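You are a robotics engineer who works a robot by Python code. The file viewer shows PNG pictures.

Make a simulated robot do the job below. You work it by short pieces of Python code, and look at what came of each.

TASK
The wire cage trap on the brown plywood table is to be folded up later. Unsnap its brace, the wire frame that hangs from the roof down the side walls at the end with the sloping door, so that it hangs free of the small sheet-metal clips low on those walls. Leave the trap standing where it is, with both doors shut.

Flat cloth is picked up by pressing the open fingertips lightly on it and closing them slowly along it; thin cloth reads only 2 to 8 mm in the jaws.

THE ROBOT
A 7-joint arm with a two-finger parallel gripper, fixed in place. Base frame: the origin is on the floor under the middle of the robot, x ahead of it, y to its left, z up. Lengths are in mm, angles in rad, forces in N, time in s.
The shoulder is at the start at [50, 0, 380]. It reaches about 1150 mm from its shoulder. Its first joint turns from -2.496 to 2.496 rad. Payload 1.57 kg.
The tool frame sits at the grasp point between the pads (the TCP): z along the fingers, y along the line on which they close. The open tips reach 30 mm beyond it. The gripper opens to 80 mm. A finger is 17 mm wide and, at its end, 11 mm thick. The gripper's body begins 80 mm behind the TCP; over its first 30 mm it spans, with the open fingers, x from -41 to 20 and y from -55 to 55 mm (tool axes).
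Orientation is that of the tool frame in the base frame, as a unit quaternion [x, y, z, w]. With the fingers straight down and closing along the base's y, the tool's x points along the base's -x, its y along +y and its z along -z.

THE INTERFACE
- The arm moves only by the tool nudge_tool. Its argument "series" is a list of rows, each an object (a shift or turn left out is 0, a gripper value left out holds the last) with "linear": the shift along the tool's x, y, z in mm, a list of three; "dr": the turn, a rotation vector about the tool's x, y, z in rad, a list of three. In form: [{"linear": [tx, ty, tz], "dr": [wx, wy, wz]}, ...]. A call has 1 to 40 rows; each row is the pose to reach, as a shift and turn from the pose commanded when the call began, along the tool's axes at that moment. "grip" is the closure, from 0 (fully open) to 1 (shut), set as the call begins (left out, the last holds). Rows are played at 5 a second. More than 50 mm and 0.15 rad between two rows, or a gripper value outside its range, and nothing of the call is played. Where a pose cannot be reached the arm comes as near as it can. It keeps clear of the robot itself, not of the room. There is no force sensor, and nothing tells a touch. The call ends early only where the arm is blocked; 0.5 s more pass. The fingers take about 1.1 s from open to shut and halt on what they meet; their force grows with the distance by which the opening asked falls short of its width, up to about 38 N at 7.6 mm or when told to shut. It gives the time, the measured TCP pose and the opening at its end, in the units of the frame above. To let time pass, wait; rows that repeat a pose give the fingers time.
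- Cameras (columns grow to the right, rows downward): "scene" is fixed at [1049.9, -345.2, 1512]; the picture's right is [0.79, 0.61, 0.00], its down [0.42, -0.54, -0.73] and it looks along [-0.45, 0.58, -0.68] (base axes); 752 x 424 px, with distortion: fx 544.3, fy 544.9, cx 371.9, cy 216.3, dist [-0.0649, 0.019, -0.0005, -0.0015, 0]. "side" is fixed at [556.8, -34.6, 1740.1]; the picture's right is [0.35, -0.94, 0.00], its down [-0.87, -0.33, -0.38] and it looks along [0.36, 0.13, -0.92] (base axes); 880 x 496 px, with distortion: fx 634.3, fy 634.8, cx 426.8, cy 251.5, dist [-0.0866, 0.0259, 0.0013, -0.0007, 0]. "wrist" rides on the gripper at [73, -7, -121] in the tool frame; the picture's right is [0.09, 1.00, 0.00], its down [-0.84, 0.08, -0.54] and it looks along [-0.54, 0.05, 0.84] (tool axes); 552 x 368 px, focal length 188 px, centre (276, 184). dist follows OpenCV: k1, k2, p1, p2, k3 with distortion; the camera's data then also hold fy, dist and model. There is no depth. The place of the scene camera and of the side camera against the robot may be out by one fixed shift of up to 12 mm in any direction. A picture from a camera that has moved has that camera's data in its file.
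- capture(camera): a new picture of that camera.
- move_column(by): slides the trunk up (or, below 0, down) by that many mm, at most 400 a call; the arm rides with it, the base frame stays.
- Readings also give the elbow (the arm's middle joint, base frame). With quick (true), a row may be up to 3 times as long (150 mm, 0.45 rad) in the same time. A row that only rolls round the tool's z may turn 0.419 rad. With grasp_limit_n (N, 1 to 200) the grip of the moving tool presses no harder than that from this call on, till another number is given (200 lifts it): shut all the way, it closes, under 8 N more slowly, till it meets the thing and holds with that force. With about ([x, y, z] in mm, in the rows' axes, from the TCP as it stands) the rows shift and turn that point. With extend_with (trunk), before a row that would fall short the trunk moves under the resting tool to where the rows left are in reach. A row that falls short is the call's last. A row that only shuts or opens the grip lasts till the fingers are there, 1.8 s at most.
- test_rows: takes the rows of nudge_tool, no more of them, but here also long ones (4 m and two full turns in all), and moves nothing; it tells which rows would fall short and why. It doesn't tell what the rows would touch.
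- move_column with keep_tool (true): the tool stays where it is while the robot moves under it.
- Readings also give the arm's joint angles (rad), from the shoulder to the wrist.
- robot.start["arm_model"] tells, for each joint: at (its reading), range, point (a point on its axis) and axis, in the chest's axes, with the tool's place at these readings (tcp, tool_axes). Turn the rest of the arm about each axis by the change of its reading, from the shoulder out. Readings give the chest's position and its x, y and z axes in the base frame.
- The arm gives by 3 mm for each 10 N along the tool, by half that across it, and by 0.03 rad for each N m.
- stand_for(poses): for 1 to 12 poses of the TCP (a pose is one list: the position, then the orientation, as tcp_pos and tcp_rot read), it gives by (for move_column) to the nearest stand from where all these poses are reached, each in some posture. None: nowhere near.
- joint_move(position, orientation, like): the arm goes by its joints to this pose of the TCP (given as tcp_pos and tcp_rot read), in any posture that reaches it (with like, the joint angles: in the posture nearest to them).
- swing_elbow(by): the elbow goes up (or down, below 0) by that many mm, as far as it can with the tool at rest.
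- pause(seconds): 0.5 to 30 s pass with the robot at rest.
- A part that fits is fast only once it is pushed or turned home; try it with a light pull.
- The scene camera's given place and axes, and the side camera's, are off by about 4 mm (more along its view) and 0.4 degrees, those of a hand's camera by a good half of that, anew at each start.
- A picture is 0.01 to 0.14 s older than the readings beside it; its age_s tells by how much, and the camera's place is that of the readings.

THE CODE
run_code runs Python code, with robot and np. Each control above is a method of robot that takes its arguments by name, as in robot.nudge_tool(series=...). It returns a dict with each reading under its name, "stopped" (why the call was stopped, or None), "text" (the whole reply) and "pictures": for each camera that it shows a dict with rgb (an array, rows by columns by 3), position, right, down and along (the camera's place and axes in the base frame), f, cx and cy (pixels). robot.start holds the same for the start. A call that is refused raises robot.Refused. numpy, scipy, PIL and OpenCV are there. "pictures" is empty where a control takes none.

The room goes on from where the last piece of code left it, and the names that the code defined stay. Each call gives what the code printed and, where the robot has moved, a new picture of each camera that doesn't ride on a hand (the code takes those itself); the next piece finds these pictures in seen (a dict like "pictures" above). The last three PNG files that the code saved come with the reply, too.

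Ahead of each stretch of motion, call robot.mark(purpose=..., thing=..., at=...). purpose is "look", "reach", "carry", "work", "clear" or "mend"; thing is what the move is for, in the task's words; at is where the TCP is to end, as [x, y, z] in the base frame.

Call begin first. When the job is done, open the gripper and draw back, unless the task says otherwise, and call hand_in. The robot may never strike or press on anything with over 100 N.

Request:
begin()

```text
The code runs in /workdir/runs/start0.
time_s: 0.0
tcp_pos: [395.0, 43.1, 737.1]
tcp_rot: [0.001, 1.0, 0.0, -0.001]
width: 80.1
joint angles: [-0.403, -0.024, 0.143, 0.325, -0.304, 0.634, 0.325]
elbow: [167.6, -36.4, 990.0]
trunk travel left (down, up): [-100.0, 110.0]
chest position: [-0.5, 0.3, 464.9]
chest axes: [[1.0, 0.0, -0.0005], [0.0, 1.0, -0.0009], [0.0005, 0.0009, 1.0]]
at 0 s; pictures: scene, side
```

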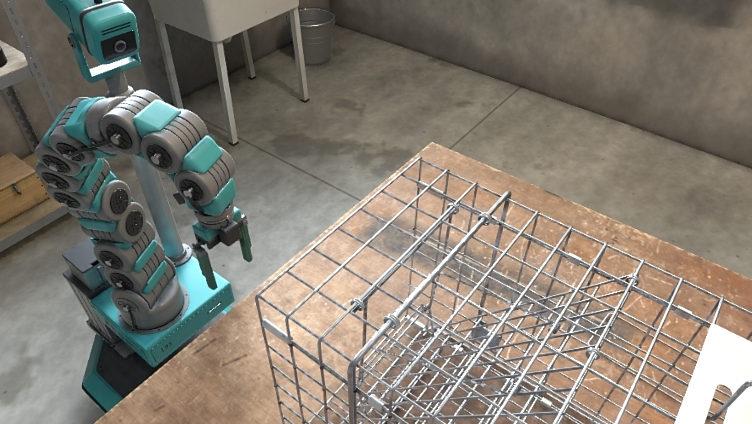

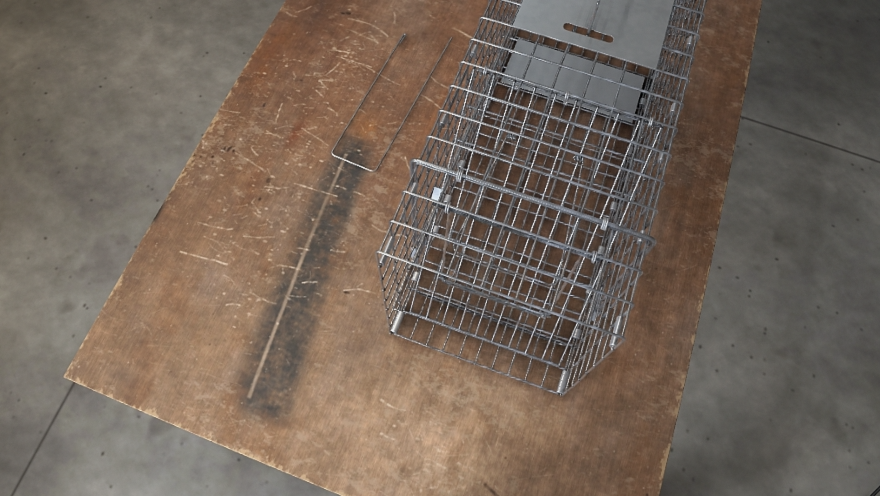

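```python
from PIL import Image
import cv2
print(robot.start.keys())
for k,v in robot.start.items():
    if k not in('pictures','text'): print(k,v)
P=robot.start['pictures']
for k,v in P.items():
    print(k,{a:(b if a!='rgb' else b.shape) for a,b in v.items()})
def crop(im,x0,y0,x1,y1,s,name):
    c=im[y0:y1,x0:x1]
    c=cv2.resize(c,None,fx=s,fy=s,interpolation=cv2.INTER_CUBIC)
    Image.fromarray(c).save(name)
crop(P['scene']['rgb'],240,130,560,424,4,'a.png')
crop(P['side']['rgb'],360,120,680,410,4,'b.png')
w=robot.capture(camera='wrist')
print(w['text'])
Image.fromarray(cv2.resize(w['pictures']['wrist']['rgb'],None,fx=2,fy=2,interpolation=cv2.INTER_CUBIC)).save('c.png')
```

```text
dict_keys(['stopped', 'text', 'time_s', 'tcp_pos', 'tcp_rot', 'width', 'joint angles', 'elbow', 'trunk travel left (down, up)', 'chest position', 'chest axes', 'pictures', 'arm_model'])
stopped None
time_s 0.0
tcp_pos [395.0, 43.1, 737.1]
tcp_rot [0.001, 1.0, 0.0, -0.001]
width 80.1
joint angles [-0.403, -0.024, 0.143, 0.325, -0.304, 0.634, 0.325]
elbow [167.6, -36.4, 990.0]
trunk travel left (down, up) [-100.0, 110.0]
chest position [-0.5, 0.3, 464.9]
chest axes [[1.0, 0.0, -0.0005], [0.0, 1.0, -0.0009], [0.0005, 0.0009, 1.0]]
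arm_model {'at': [-0.40282, -0.02374, 0.14399, 0.32498, -0.30334, 0.6339, 0.32376], 'range': [[-2.46091, 2.46091], [-0.41888, 0.64577], [-0.62832, 0.62832], [-0.29671, 0.64577], [-2.86234, 2.86234], [-0.68068, 0.68068], [-3.00197, 3.00197]], 'point': [[49.8, -0.3, -84.7], [45.0, -2.6, 144.1], [39.6, -16.2, 286.9], [166.8, -35.6, 523.4], [231.4, -14.0, 546.8], [393.6, 40.3, 487.9], [393.6, 40.4, 427.9]], 'axis': [[0.0005, 0.0009, -1.0], [-1.1761, 2.7599, 0.002], [1.8352, 0.7819, 0.1436], [-1.5783, 3.4957, 1.1353], [0.897, 0.2994, 0.3251], [-0.9513, 2.8452, 0.0045], [-0.0004, 0.0014, -1.0]], 'slides': [False, False, False, False, False, False, False], 'tcp': [393.5, 40.6, 272.9], 'tool_axes': [[-1.0, 0.0011, 0.0004], [0.0011, 1.0, 0.0014], [-0.0004, 0.0014, -1.0]]}
scene {'position': array([1049.9, -345.2, 1512. ]), 'right': array([0.7911, 0.6117, 0.    ]), 'down': array([ 0.4173, -0.5397, -0.7312]), 'along': array([-0.4472,  0.5784, -0.6822]), 'f': 544.3, 'cx': 371.9, 'cy': 216.3, 'fy': 544.9, 'dist': array([-0.0649,  0.019 , -0.0005, -0.0015,  0.    ]), 'model': 'radial', 'age_s': 0.075, 'rgb': (424, 752, 3)}
wrist {'position': array([321. ,  34.7, 859.7]), 'right': array([-0.0916,  0.9958, -0.    ]), 'down': array([0.8374, 0.077 , 0.5412]), 'along': array([ 0.539 ,  0.0495, -0.8409]), 'f': 187.8, 'cx': 276.0, 'cy': 184.0, 'age_s': 0.09, 'rgb': (368, 552, 3)}
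side {'position': array([ 556.8,  -34.6, 1740.1]), 'right': array([ 0.3526, -0.9358,  0.    ]), 'down': array([-0.8654, -0.3261, -0.3803]), 'along': array([ 0.3559,  0.1341, -0.9249]), 'f': 634.3, 'cx': 426.8, 'cy': 251.5, 'fy': 634.8, 'dist': array([-0.0866,  0.0259,  0.0013, -0.0007,  0.    ]), 'model': 'radial', 'age_s': 0.09, 'rgb': (496, 880, 3)}
taken
at 0 s; pictures: a.png, b.png, c.png
```

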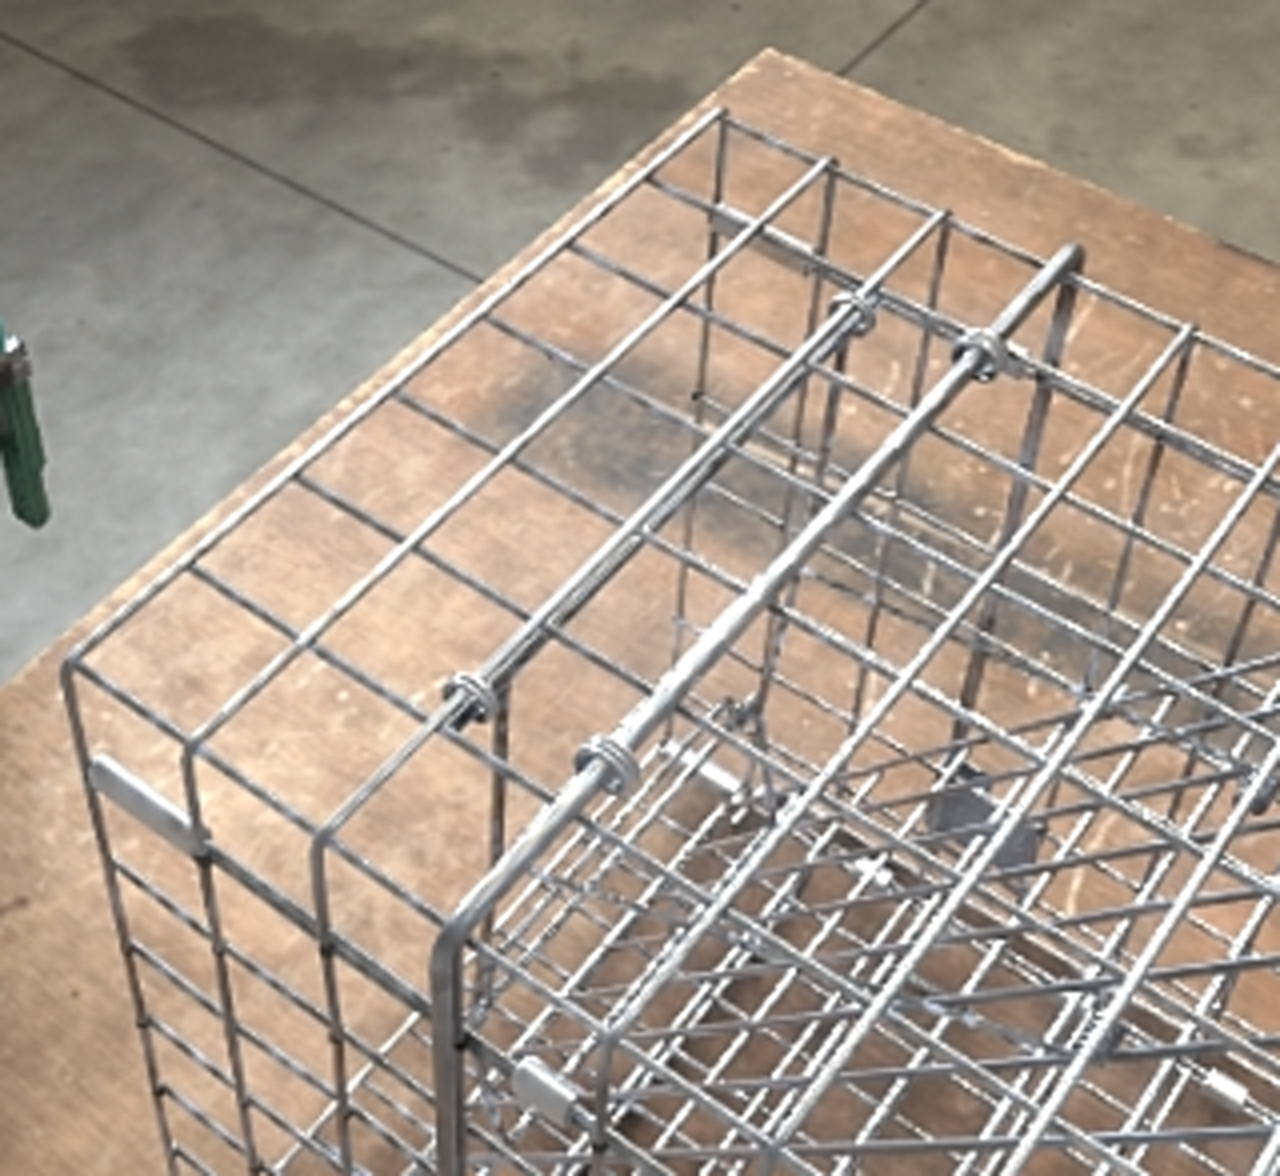

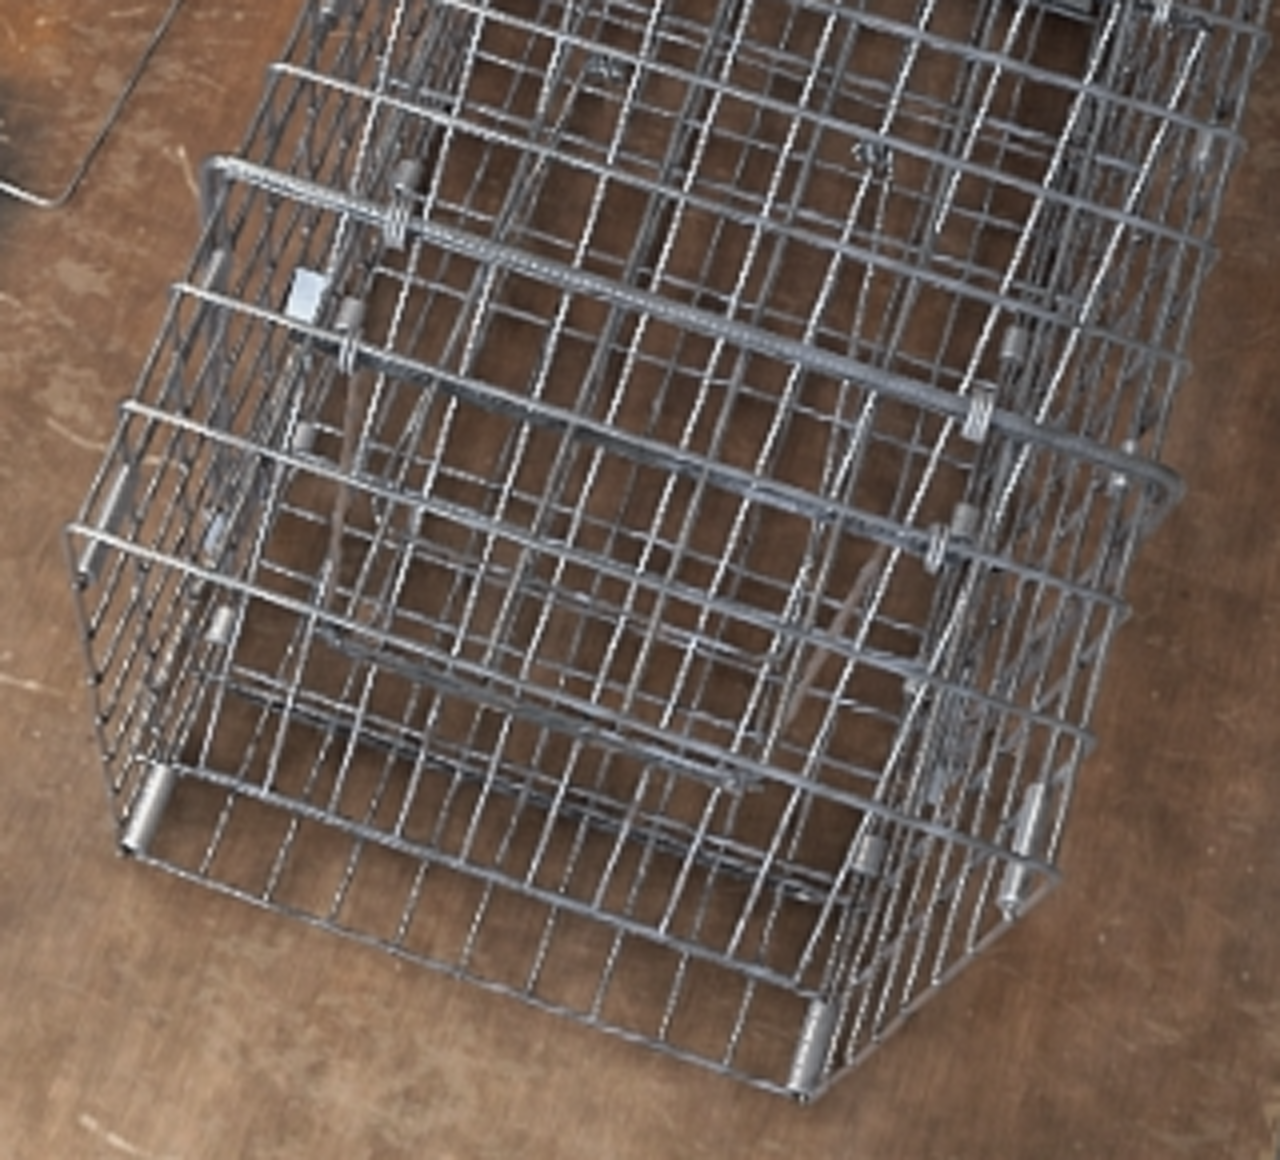

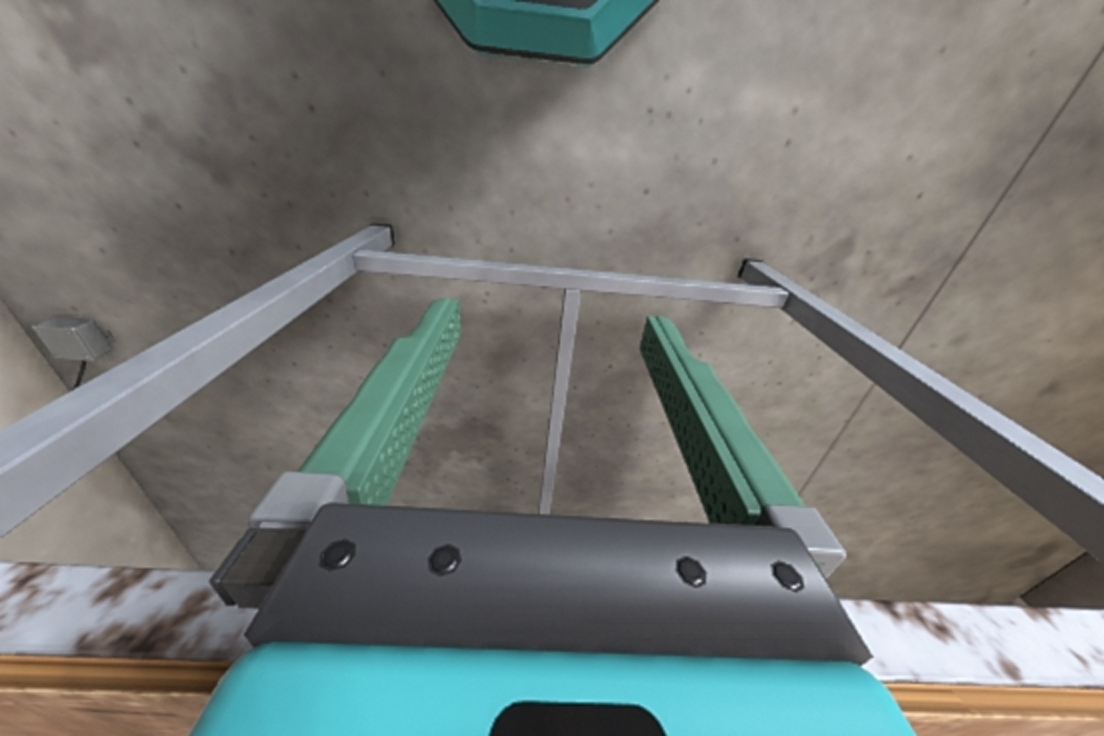

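```python
def K(c): return np.array([[c['f'],0,c['cx']],[0,c.get('fy',c['f']),c['cy']],[0,0,1.]])
def ray(c,u,v):
    d=c.get('dist',None)
    if d is None: d=np.zeros(5)
    p=cv2.undistortPoints(np.array([[[u,v]]],float),K(c),np.array(d,float))[0,0]
    r=p[0]*np.array(c['right'])+p[1]*np.array(c['down'])+np.array(c['along'])
    return np.array(c['position'],float),r/np.linalg.norm(r)
def proj(c,X):
    X=np.atleast_2d(np.array(X,float))-c['position']
    Xc=np.stack([X@c['right'],X@c['down'],X@c['along']],1)
    d=c.get('dist',None)
    if d is None: d=np.zeros(5)
    return cv2.projectPoints(Xc,np.zeros(3),np.zeros(3),K(c),np.array(d,float))[0][:,0]
def tri(rs):
    A=np.zeros((3,3));b=np.zeros(3)
    for o,d in rs:
        M=np.eye(3)-np.outer(d,d);A+=M;b+=M@o
    X=np.linalg.solve(A,b)
    return X,[np.linalg.norm(np.cross(X-o,d)) for o,d in rs]
def onz(c,u,v,z):
    o,d=ray(c,u,v);return o+d*(z-o[2])/d[2]
sc=lambda u,v:(240+(u+.5)/4-.5,130+(v+.5)/4-.5)
sd=lambda u,v:(360+(u+.5)/4-.5,120+(v+.5)/4-.5)
pts={'roofFL':((722,112),(68,528)),'roofFR':((68,660),(1058,878)),'brL':((1075,250),(212,162)),'brR':((445,940),(1178,485)),
'ringL':((980,355),(398,222)),'ringR':((608,765),(980,410)),'ring2L':((853,310),(347,352)),'ring2R':((470,697),(937,548)),
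'r2L':((830,160),(124,405)),'r2R':((190,748),(1093,742)),'r3L':((945,213),(175,288)),'r3R':((322,840),(1128,607)),'clipL':((985,830),(305,295)),'flFL':((665,748),(128,852))}
np.set_printoptions(precision=1,suppress=True)
for k,(a,b) in pts.items():
    X,e=tri([ray(P['scene'],*sc(*a)),ray(P['side'],*sd(*b))]);print(k,X,np.array(e))
X,e=tri([ray(P['scene'],432,142),ray(P['side'],65,376)]);print('tablecorner',X,e)
crop(P['scene']['rgb'],440,290,540,380,12,'a.png')
crop(P['side']['rgb'],390,140,490,270,10,'b.png')
crop(P['side']['rgb'],570,200,680,340,10,'c.png')
```

```text
roofFL [ 776.   104.3 1120.1] [0.7 0.7]
roofFR [ 775.6 -163.3 1123.5] [1. 1.]
brL [ 891.1  108.  1123.8] [0.8 0.8]
brR [ 890.5 -167.7 1126.1] [0.6 0.6]
ringL [ 891.2   53.  1124.8] [0.5 0.5]
ringR [ 891.8 -112.5 1127. ] [0.2 0.2]
ring2L [ 852.1   53.8 1118.1] [0. 0.]
ring2R [ 852.8 -112.4 1119.5] [0.2 0.2]
r2L [ 814.2  103.7 1120.7] [0.7 0.7]
r2R [ 814.1 -163.4 1122.4] [0.9 0.9]
r3L [ 852.5  104.1 1119.9] [0.7 0.7]
r3R [ 853.3 -163.5 1122.8] [0.7 0.7]
clipL [934.6  80.1 937.4] [26.1 26.1]
flFL [772.9 103.3 804.7] [1. 1.]
tablecorner [532.2 551.3 787.9] [np.float64(1.183602483122455), np.float64(1.1836024831223406)]
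at 0 s; pictures: a.png, b.png, c.png
```

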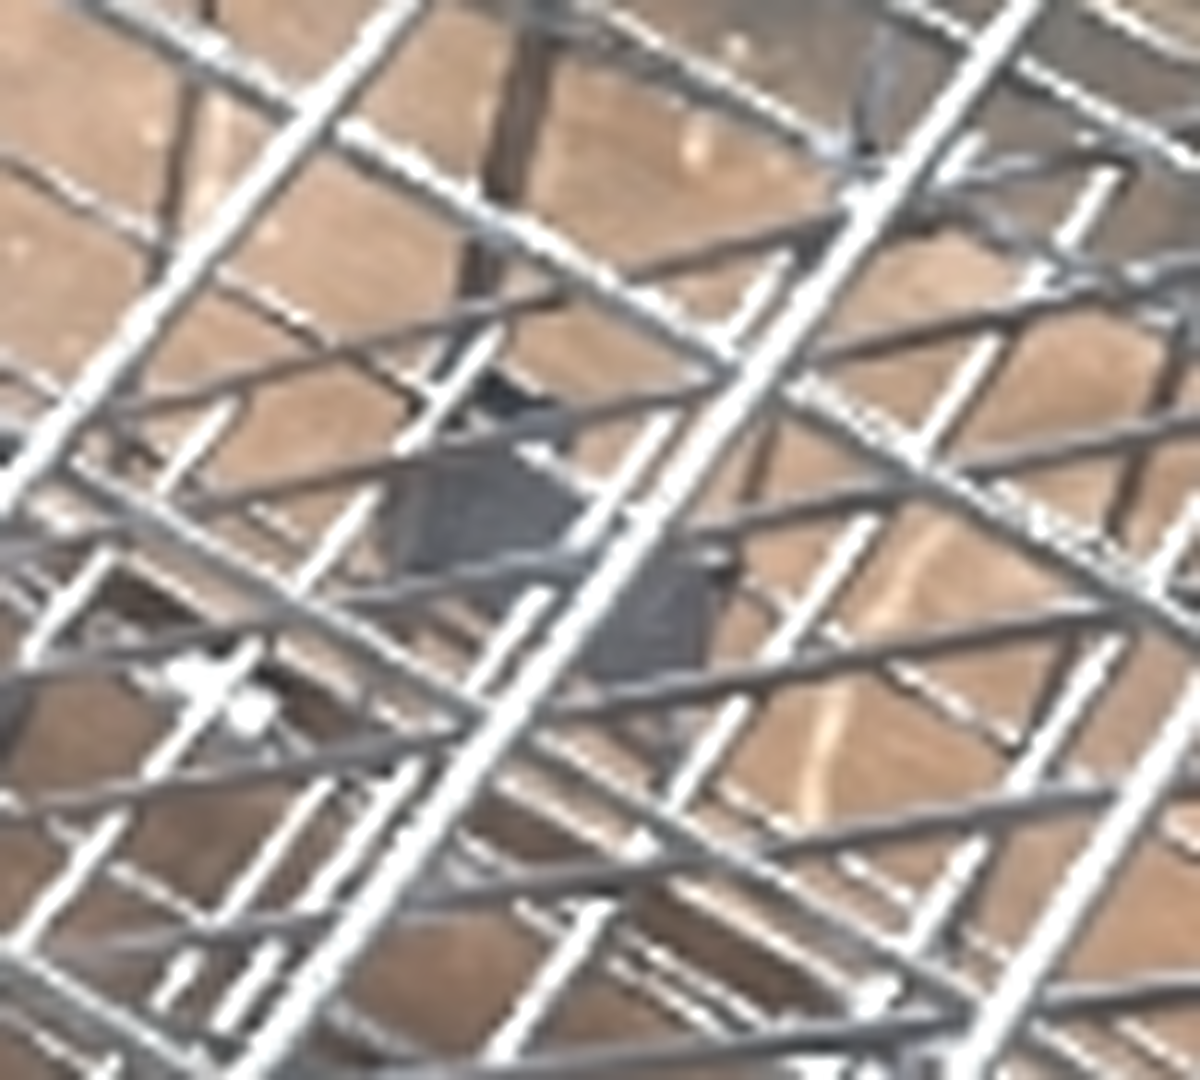

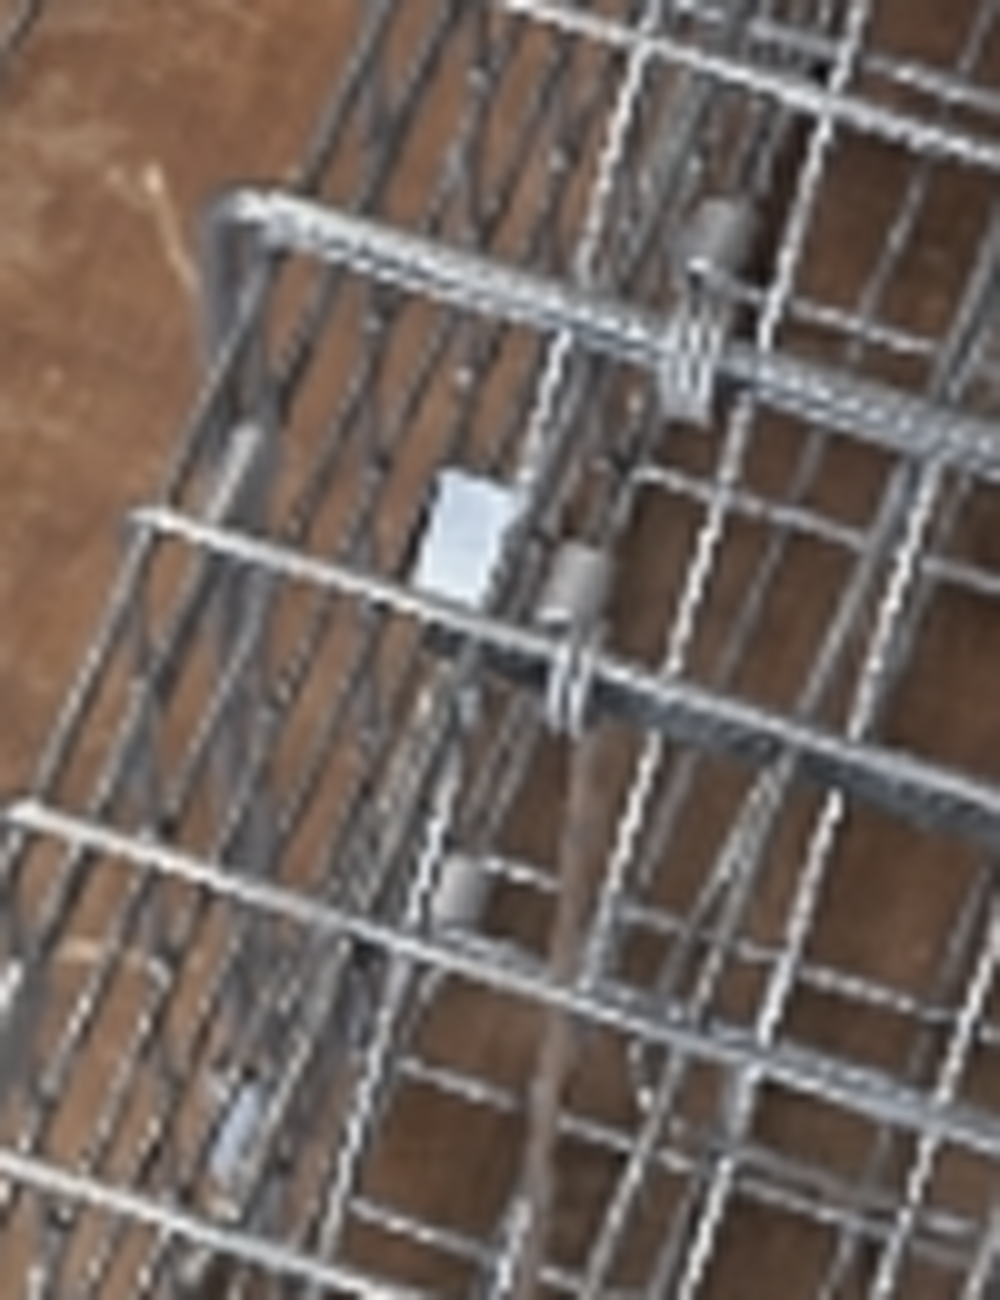

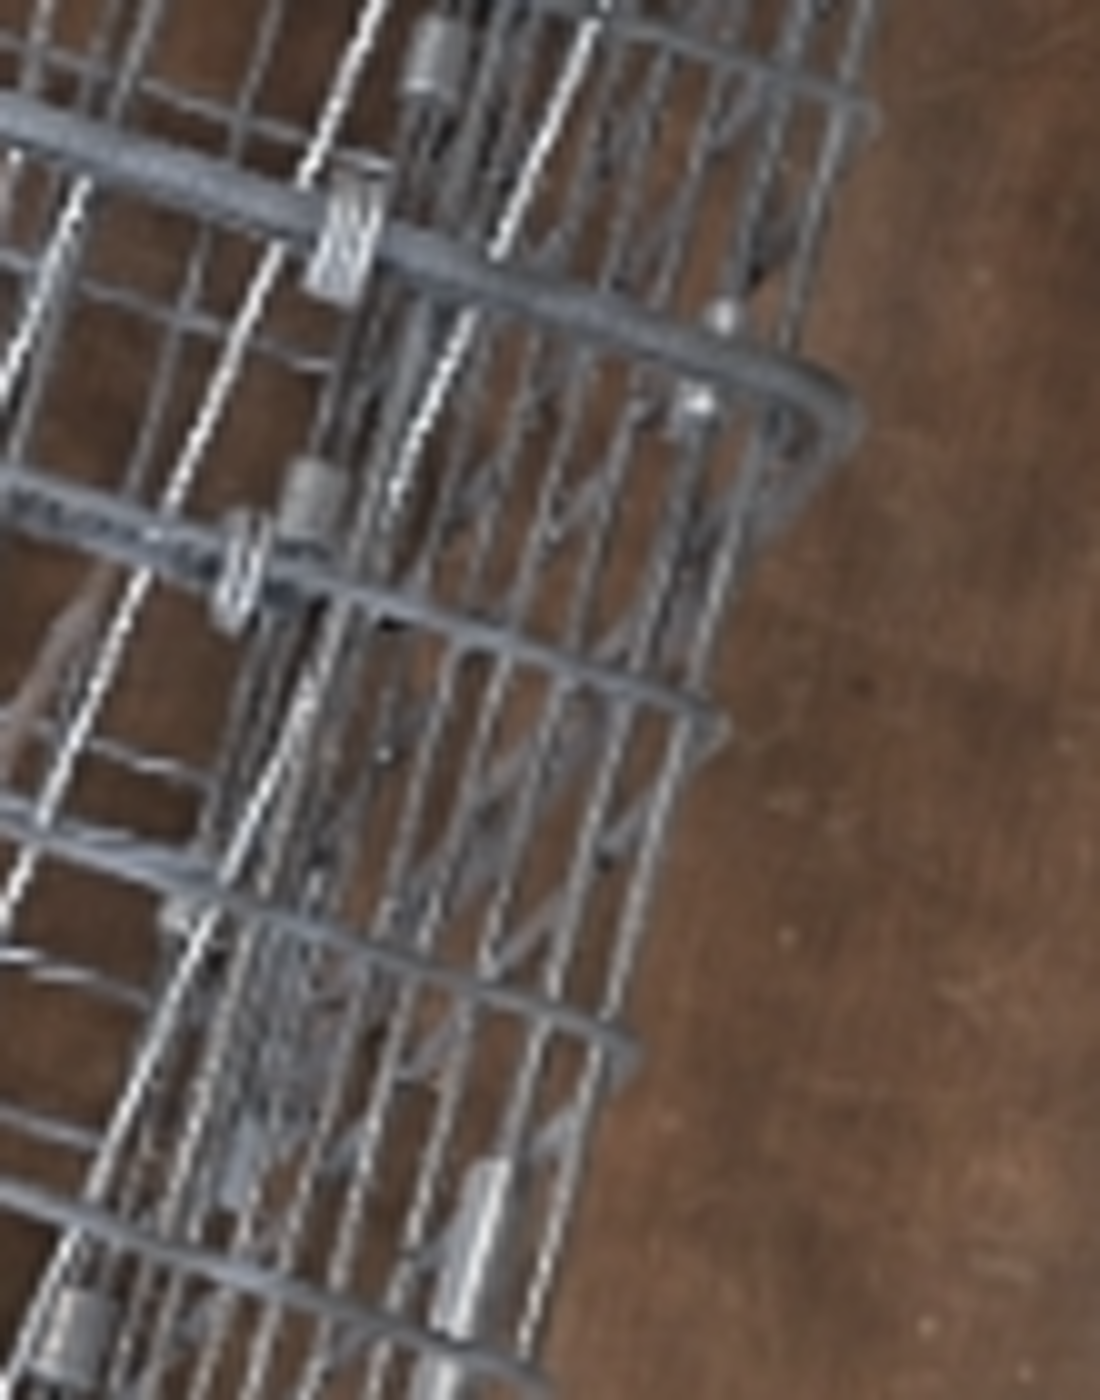

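```python
def rect(c,y,x0,x1,z0,z1,s,name=None,grid=20):
    xs=np.arange(x0,x1,1/s);zs=np.arange(z1,z0,-1/s)
    XX,ZZ=np.meshgrid(xs,zs)
    X=np.stack([XX.ravel(),np.full(XX.size,y),ZZ.ravel()],1)
    Xr=X-c['position']
    a,b,w=Xr@c['right'],Xr@c['down'],Xr@c['along']
    a=a/w;b=b/w
    d=c.get('dist',None)
    if d is not None:
        r2=a*a+b*b;k=1+d[0]*r2+d[1]*r2*r2
        a,b=a*k+2*d[2]*a*b+d[3]*(r2+2*a*a),b*k+d[2]*(r2+2*b*b)+2*d[3]*a*b
    u=(c['f']*a+c['cx']).reshape(XX.shape).astype(np.float32);v=(c.get('fy',c['f'])*b+c['cy']).reshape(XX.shape).astype(np.float32)
    im=cv2.remap(c['rgb'],u,v,cv2.INTER_CUBIC)
    im=np.ascontiguousarray(im)
    for x in range(int(np.ceil(x0/grid)*grid),int(x1),grid):
        cv2.line(im,(int((x-x0)*s),0),(int((x-x0)*s),10),(255,255,0),1);cv2.putText(im,str(x),(int((x-x0)*s)-12,24),0,.4,(255,255,0),1)
    for z in range(int(np.ceil(z0/grid)*grid),int(z1),grid):
        cv2.line(im,(0,int((z1-z)*s)),(10,int((z1-z)*s)),(255,255,0),1);cv2.putText(im,str(z),(12,int((z1-z)*s)+4),0,.4,(255,255,0),1)
    if name: Image.fromarray(im).save(name)
    return im
rect(P['scene'],104,760,1060,780,1140,3.5,'a.png')
rect(P['side'],104,760,1060,780,1140,3.5,'b.png')
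rect(P['side'],-163,760,1060,780,1140,3.5,'c.png')
for uv in [(65,376),(340,495),(660,495),(762,0),(285,0)]: print(uv,onz(P['side'],*uv,790))
```

```text
(65, 376) [532.9 551.2 790. ]
(340, 495) [531.1  86.8 790. ]
(660, 495) [ 688.8 -340.7  790. ]
(762, 0) [1677.4 -338.   790. ]
(285, 0) [1326.8  555.   790. ]
at 0 s; pictures: a.png, b.png, c.png
```

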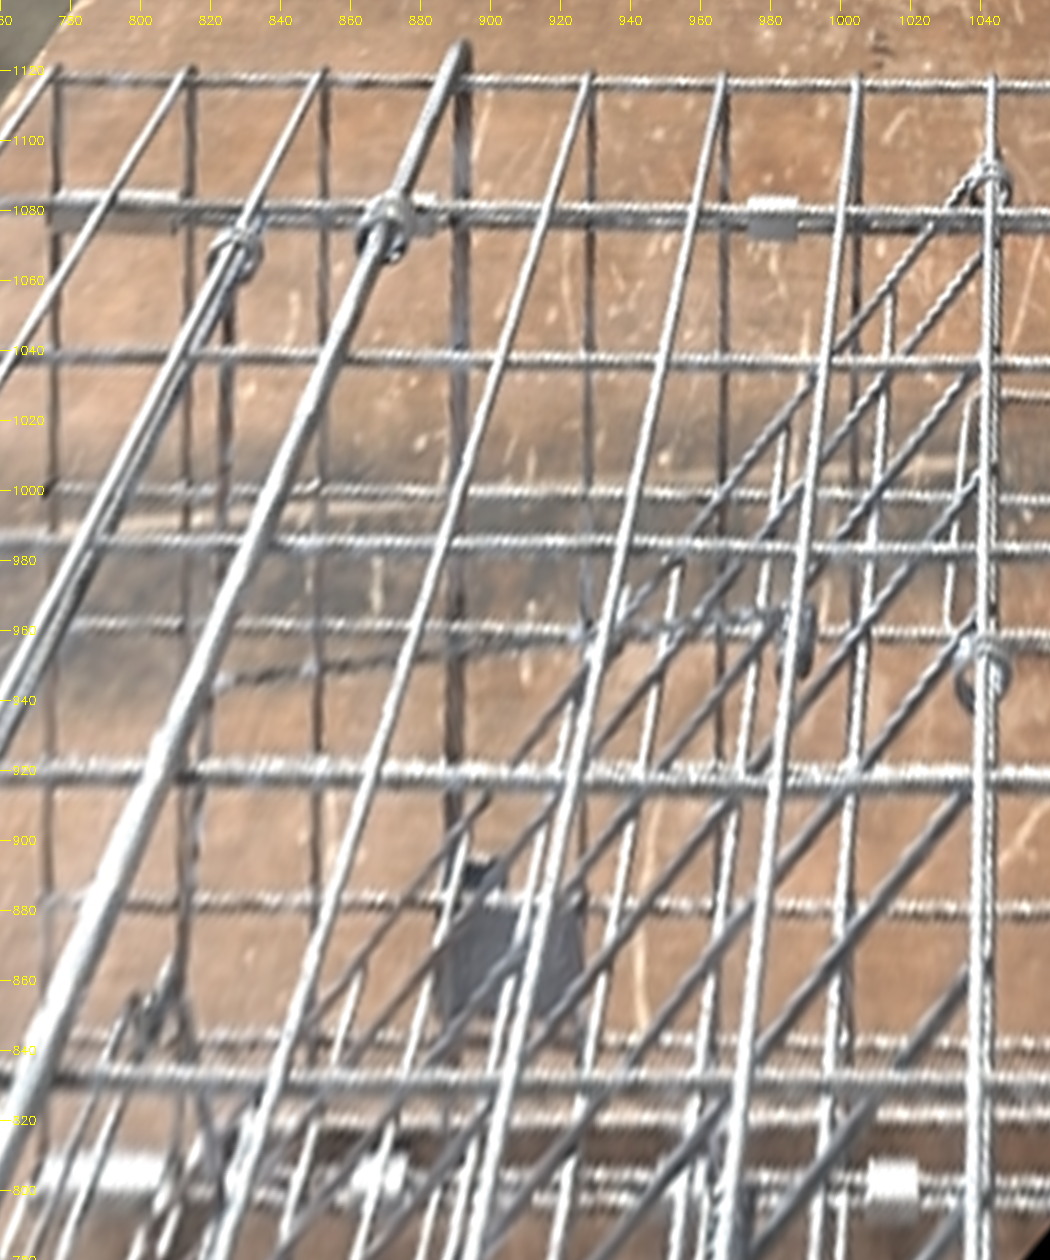

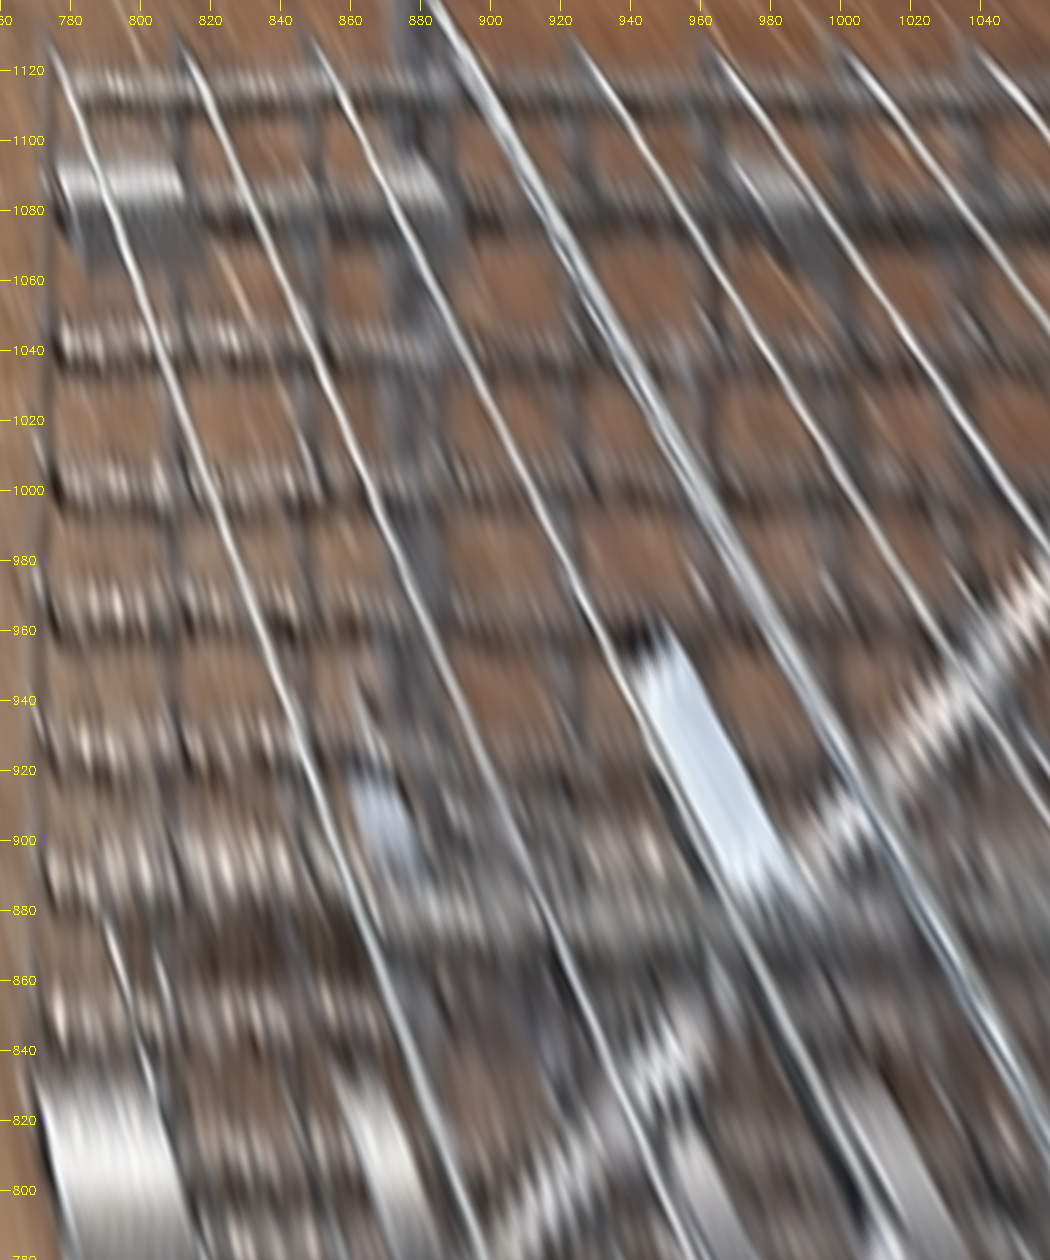

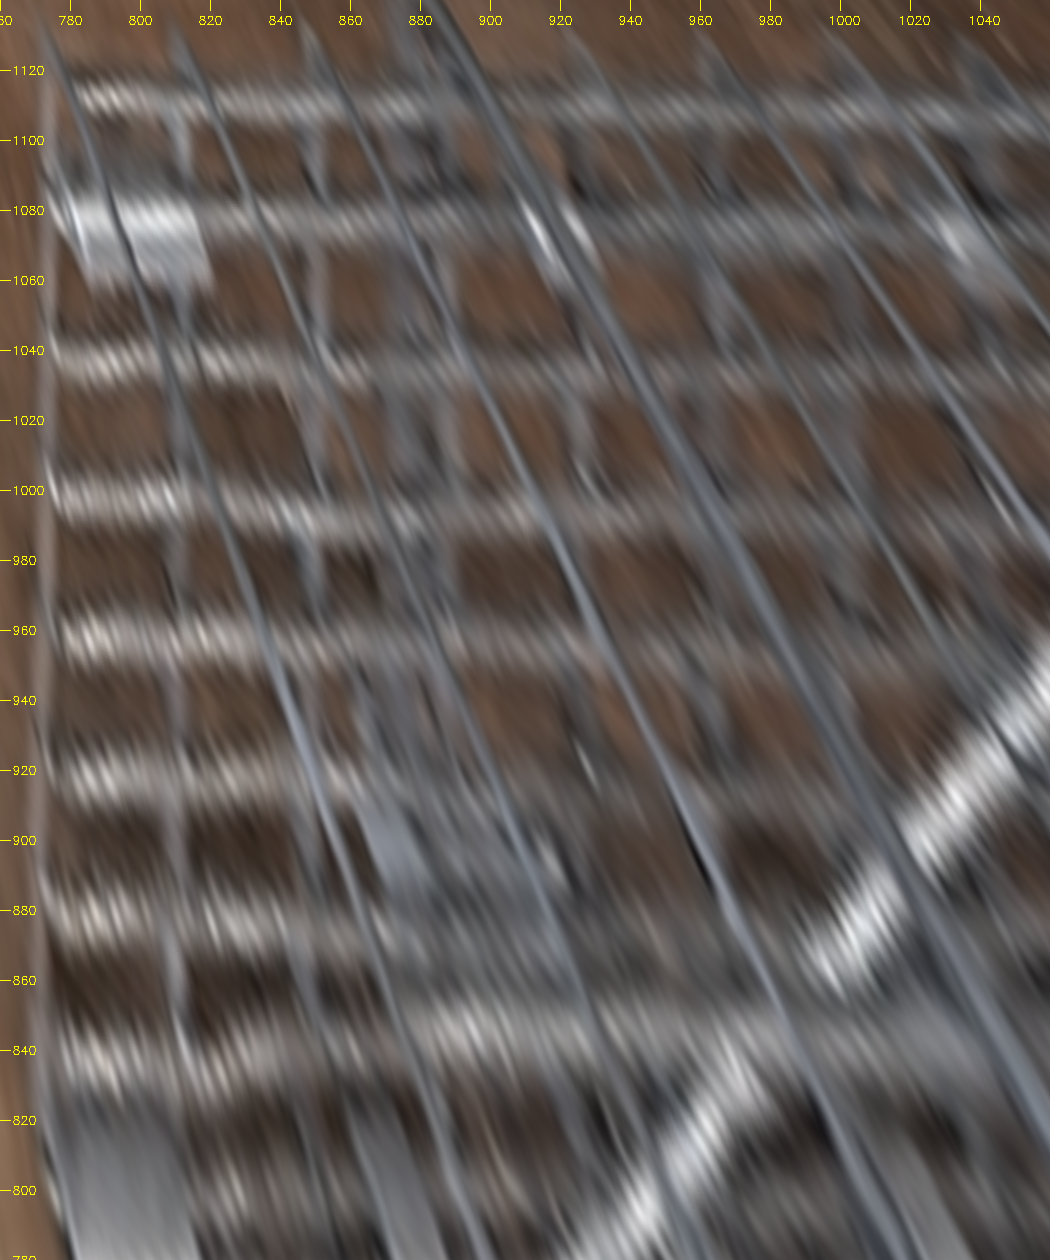

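```python
from scipy.spatial.transform import Rotation as Rot
def ori(yaw,pitch,roll=0,side=1):
    # fingers along +x, turned by yaw toward the wall, pitched down; camera outward
    a=np.radians(yaw);p=np.radians(pitch)
    z=np.array([np.cos(a)*np.cos(p),-side*np.sin(a)*np.cos(p),-np.sin(p)])
    x=np.array([np.sin(a),side*np.cos(a),0]);y=np.cross(z,x)
    R=np.stack([x,y,z],1)@Rot.from_rotvec([0,0,np.radians(roll)]).as_matrix()
    return R
def pose(p,R): return [float(v) for v in p]+[float(v) for v in Rot.from_matrix(R).as_quat()]
for yaw,pitch in [(15,0),(25,0),(35,0),(45,0),(60,0),(90,0),(25,15),(25,30),(45,20),(45,45),(90,60)]:
    R=ori(yaw,pitch)
    out=[]
    for tipx in (891,930):
        tip=np.array([tipx,115,915.])
        r=robot.stand_for(poses=[pose(tip-30*R[:,2],R)])
        out.append(r['text'])
    print(yaw,pitch,out)
```

```text
15 0 ['by: 100.0', 'by: 100.0']
25 0 ['by: 100.0', 'by: 100.0']
35 0 ['by: 100.0', 'by: 100.0']
45 0 ['by: None', 'by: None']
60 0 ['by: None', 'by: None']
90 0 ['by: None', 'by: None']
25 15 ['by: 100.0', 'by: 100.0']
25 30 ['by: None', 'by: None']
45 20 ['by: None', 'by: None']
45 45 ['by: None', 'by: None']
90 60 ['by: None', 'by: None']
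at 0 s; pictures: scene, side
```

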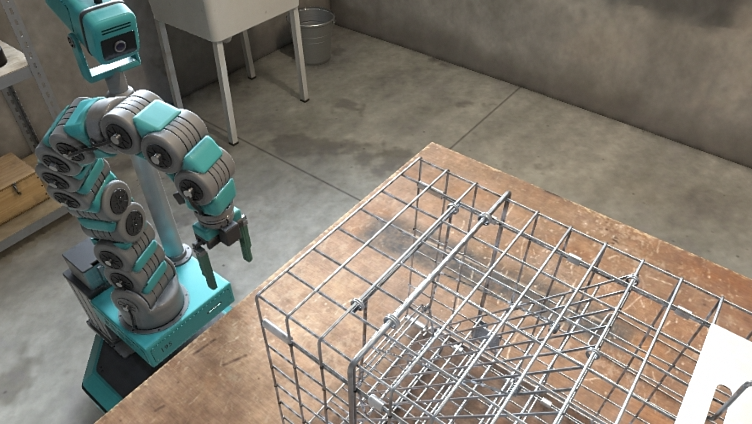

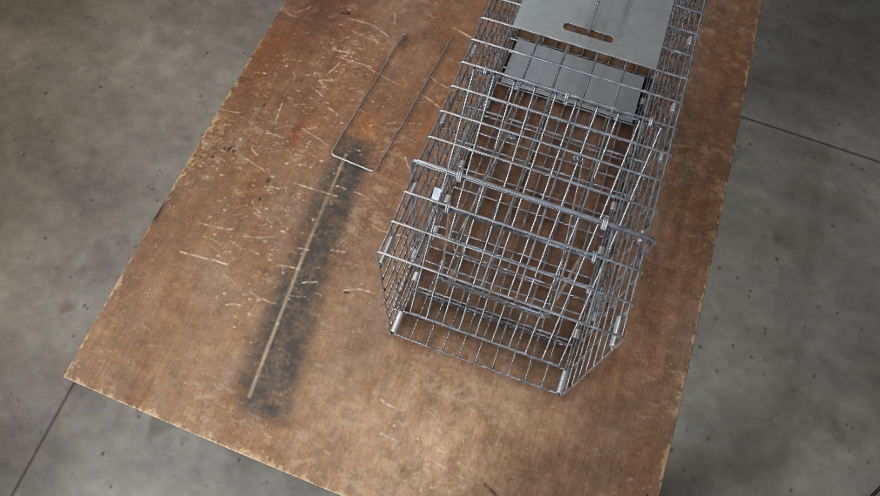

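```python
from scipy.spatial.transform import Slerp
from scipy.optimize import least_squares
M=robot.start['arm_model']
def fk(q,chest=(0,0,565)):
    R=np.eye(3);t=np.zeros(3);pts=[]
    for i in range(7):
        p=np.array(M['point'][i]);pts.append(R@p+t)
        Ri=Rot.from_rotvec(np.array(M['axis'][i])*(q[i]-M['at'][i])).as_matrix()
        t=R@(p-Ri@p)+t;R=R@Ri
    pts.append(R@np.array(M['tcp'])+t)
    return np.array(pts)+chest,R@np.array(M['tool_axes']).T
lo=np.array(M['range'])[:,0];hi=np.array(M['range'])[:,1]
def ik(p,R,q0,chest=(0,0,565)):
    def f(q):
        pts,Rq=fk(q,chest)
        return np.r_[pts[-1]-p,300*Rot.from_matrix(Rq@R.T).as_rotvec(),3*(q-q0)*[1,3,2,4,.5,1,.2]]
    s=least_squares(f,np.clip(q0,lo+1e-3,hi-1e-3),bounds=(lo,hi));return s.x,np.linalg.norm(s.fun[:6])
np.set_printoptions(precision=2,suppress=True)
for yaw,pitch,roll in [(25,0,0),(25,10,0),(20,10,0)]:
  R=ori(yaw,pitch,roll)
  for tipx in (820,891,930):
    q,e=ik(np.array([tipx,115,915.])-30*R[:,2],R,np.array(M['at']))
    print(yaw,pitch,tipx,q,round(e,1),fk(q)[0][[3,4,5]].round().tolist())
def rows_from(p0,R0,poses):
    return [{'linear':[float(v) for v in R0.T@(p-p0)],'dr':[float(v) for v in Rot.from_matrix(R0.T@R).as_rotvec()]} for p,R in poses]
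imgs=[robot.capture(camera='scene')['pictures']['scene'] for i in range(8)]
av=dict(imgs[0]);av['rgb']=np.mean([i['rgb'] for i in imgs],0).astype(np.uint8)
rect(av,104,850,960,820,930,9,'a.png',10)
imgs=[robot.capture(camera='side')['pictures']['side'] for i in range(8)]
av2=dict(imgs[0]);av2['rgb']=np.mean([i['rgb'] for i in imgs],0).astype(np.uint8)
crop(av2['rgb'],395,220,445,275,20,'b.png')
crop(av2['rgb'],570,280,620,335,20,'c.png')
```

```text
25 0 820 [-0.48  0.29 -0.07  0.08 -1.27  0.36  2.71] 0.6 [[365.0, 187.0, 856.0], [419.0, 226.0, 883.0], [597.0, 218.0, 915.0]]
25 0 891 [-0.36  0.32 -0.1   0.02 -1.11  0.34  2.52] 54.7 [[390.0, 164.0, 820.0], [442.0, 198.0, 856.0], [618.0, 187.0, 897.0]]
25 0 930 [-0.33  0.33 -0.09  0.01 -1.07  0.32  2.48] 86.8 [[397.0, 153.0, 813.0], [450.0, 185.0, 850.0], [626.0, 171.0, 888.0]]
25 10 820 [-0.4   0.29 -0.09  0.01 -0.96  0.43  2.37] 11.5 [[371.0, 172.0, 859.0], [417.0, 206.0, 903.0], [591.0, 210.0, 952.0]]
25 10 891 [-0.35  0.3  -0.08 -0.   -0.89  0.38  2.33] 65.5 [[388.0, 153.0, 842.0], [436.0, 183.0, 886.0], [612.0, 181.0, 928.0]]
25 10 930 [-0.32  0.31 -0.08 -0.01 -0.86  0.36  2.3 ] 96.6 [[395.0, 143.0, 834.0], [445.0, 172.0, 878.0], [621.0, 167.0, 916.0]]
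20 10 820 [-0.43  0.27 -0.06  0.04 -0.92  0.39  2.36] 0.6 [[365.0, 164.0, 882.0], [415.0, 195.0, 924.0], [593.0, 197.0, 957.0]]
20 10 891 [-0.33  0.3  -0.07 -0.01 -0.8   0.37  2.24] 53.7 [[392.0, 143.0, 845.0], [439.0, 170.0, 891.0], [616.0, 170.0, 932.0]]
20 10 930 [-0.31  0.31 -0.07 -0.02 -0.76  0.35  2.21] 85.2 [[399.0, 133.0, 836.0], [448.0, 158.0, 883.0], [625.0, 156.0, 920.0]]
at 0 s; pictures: a.png, b.png, c.png
```

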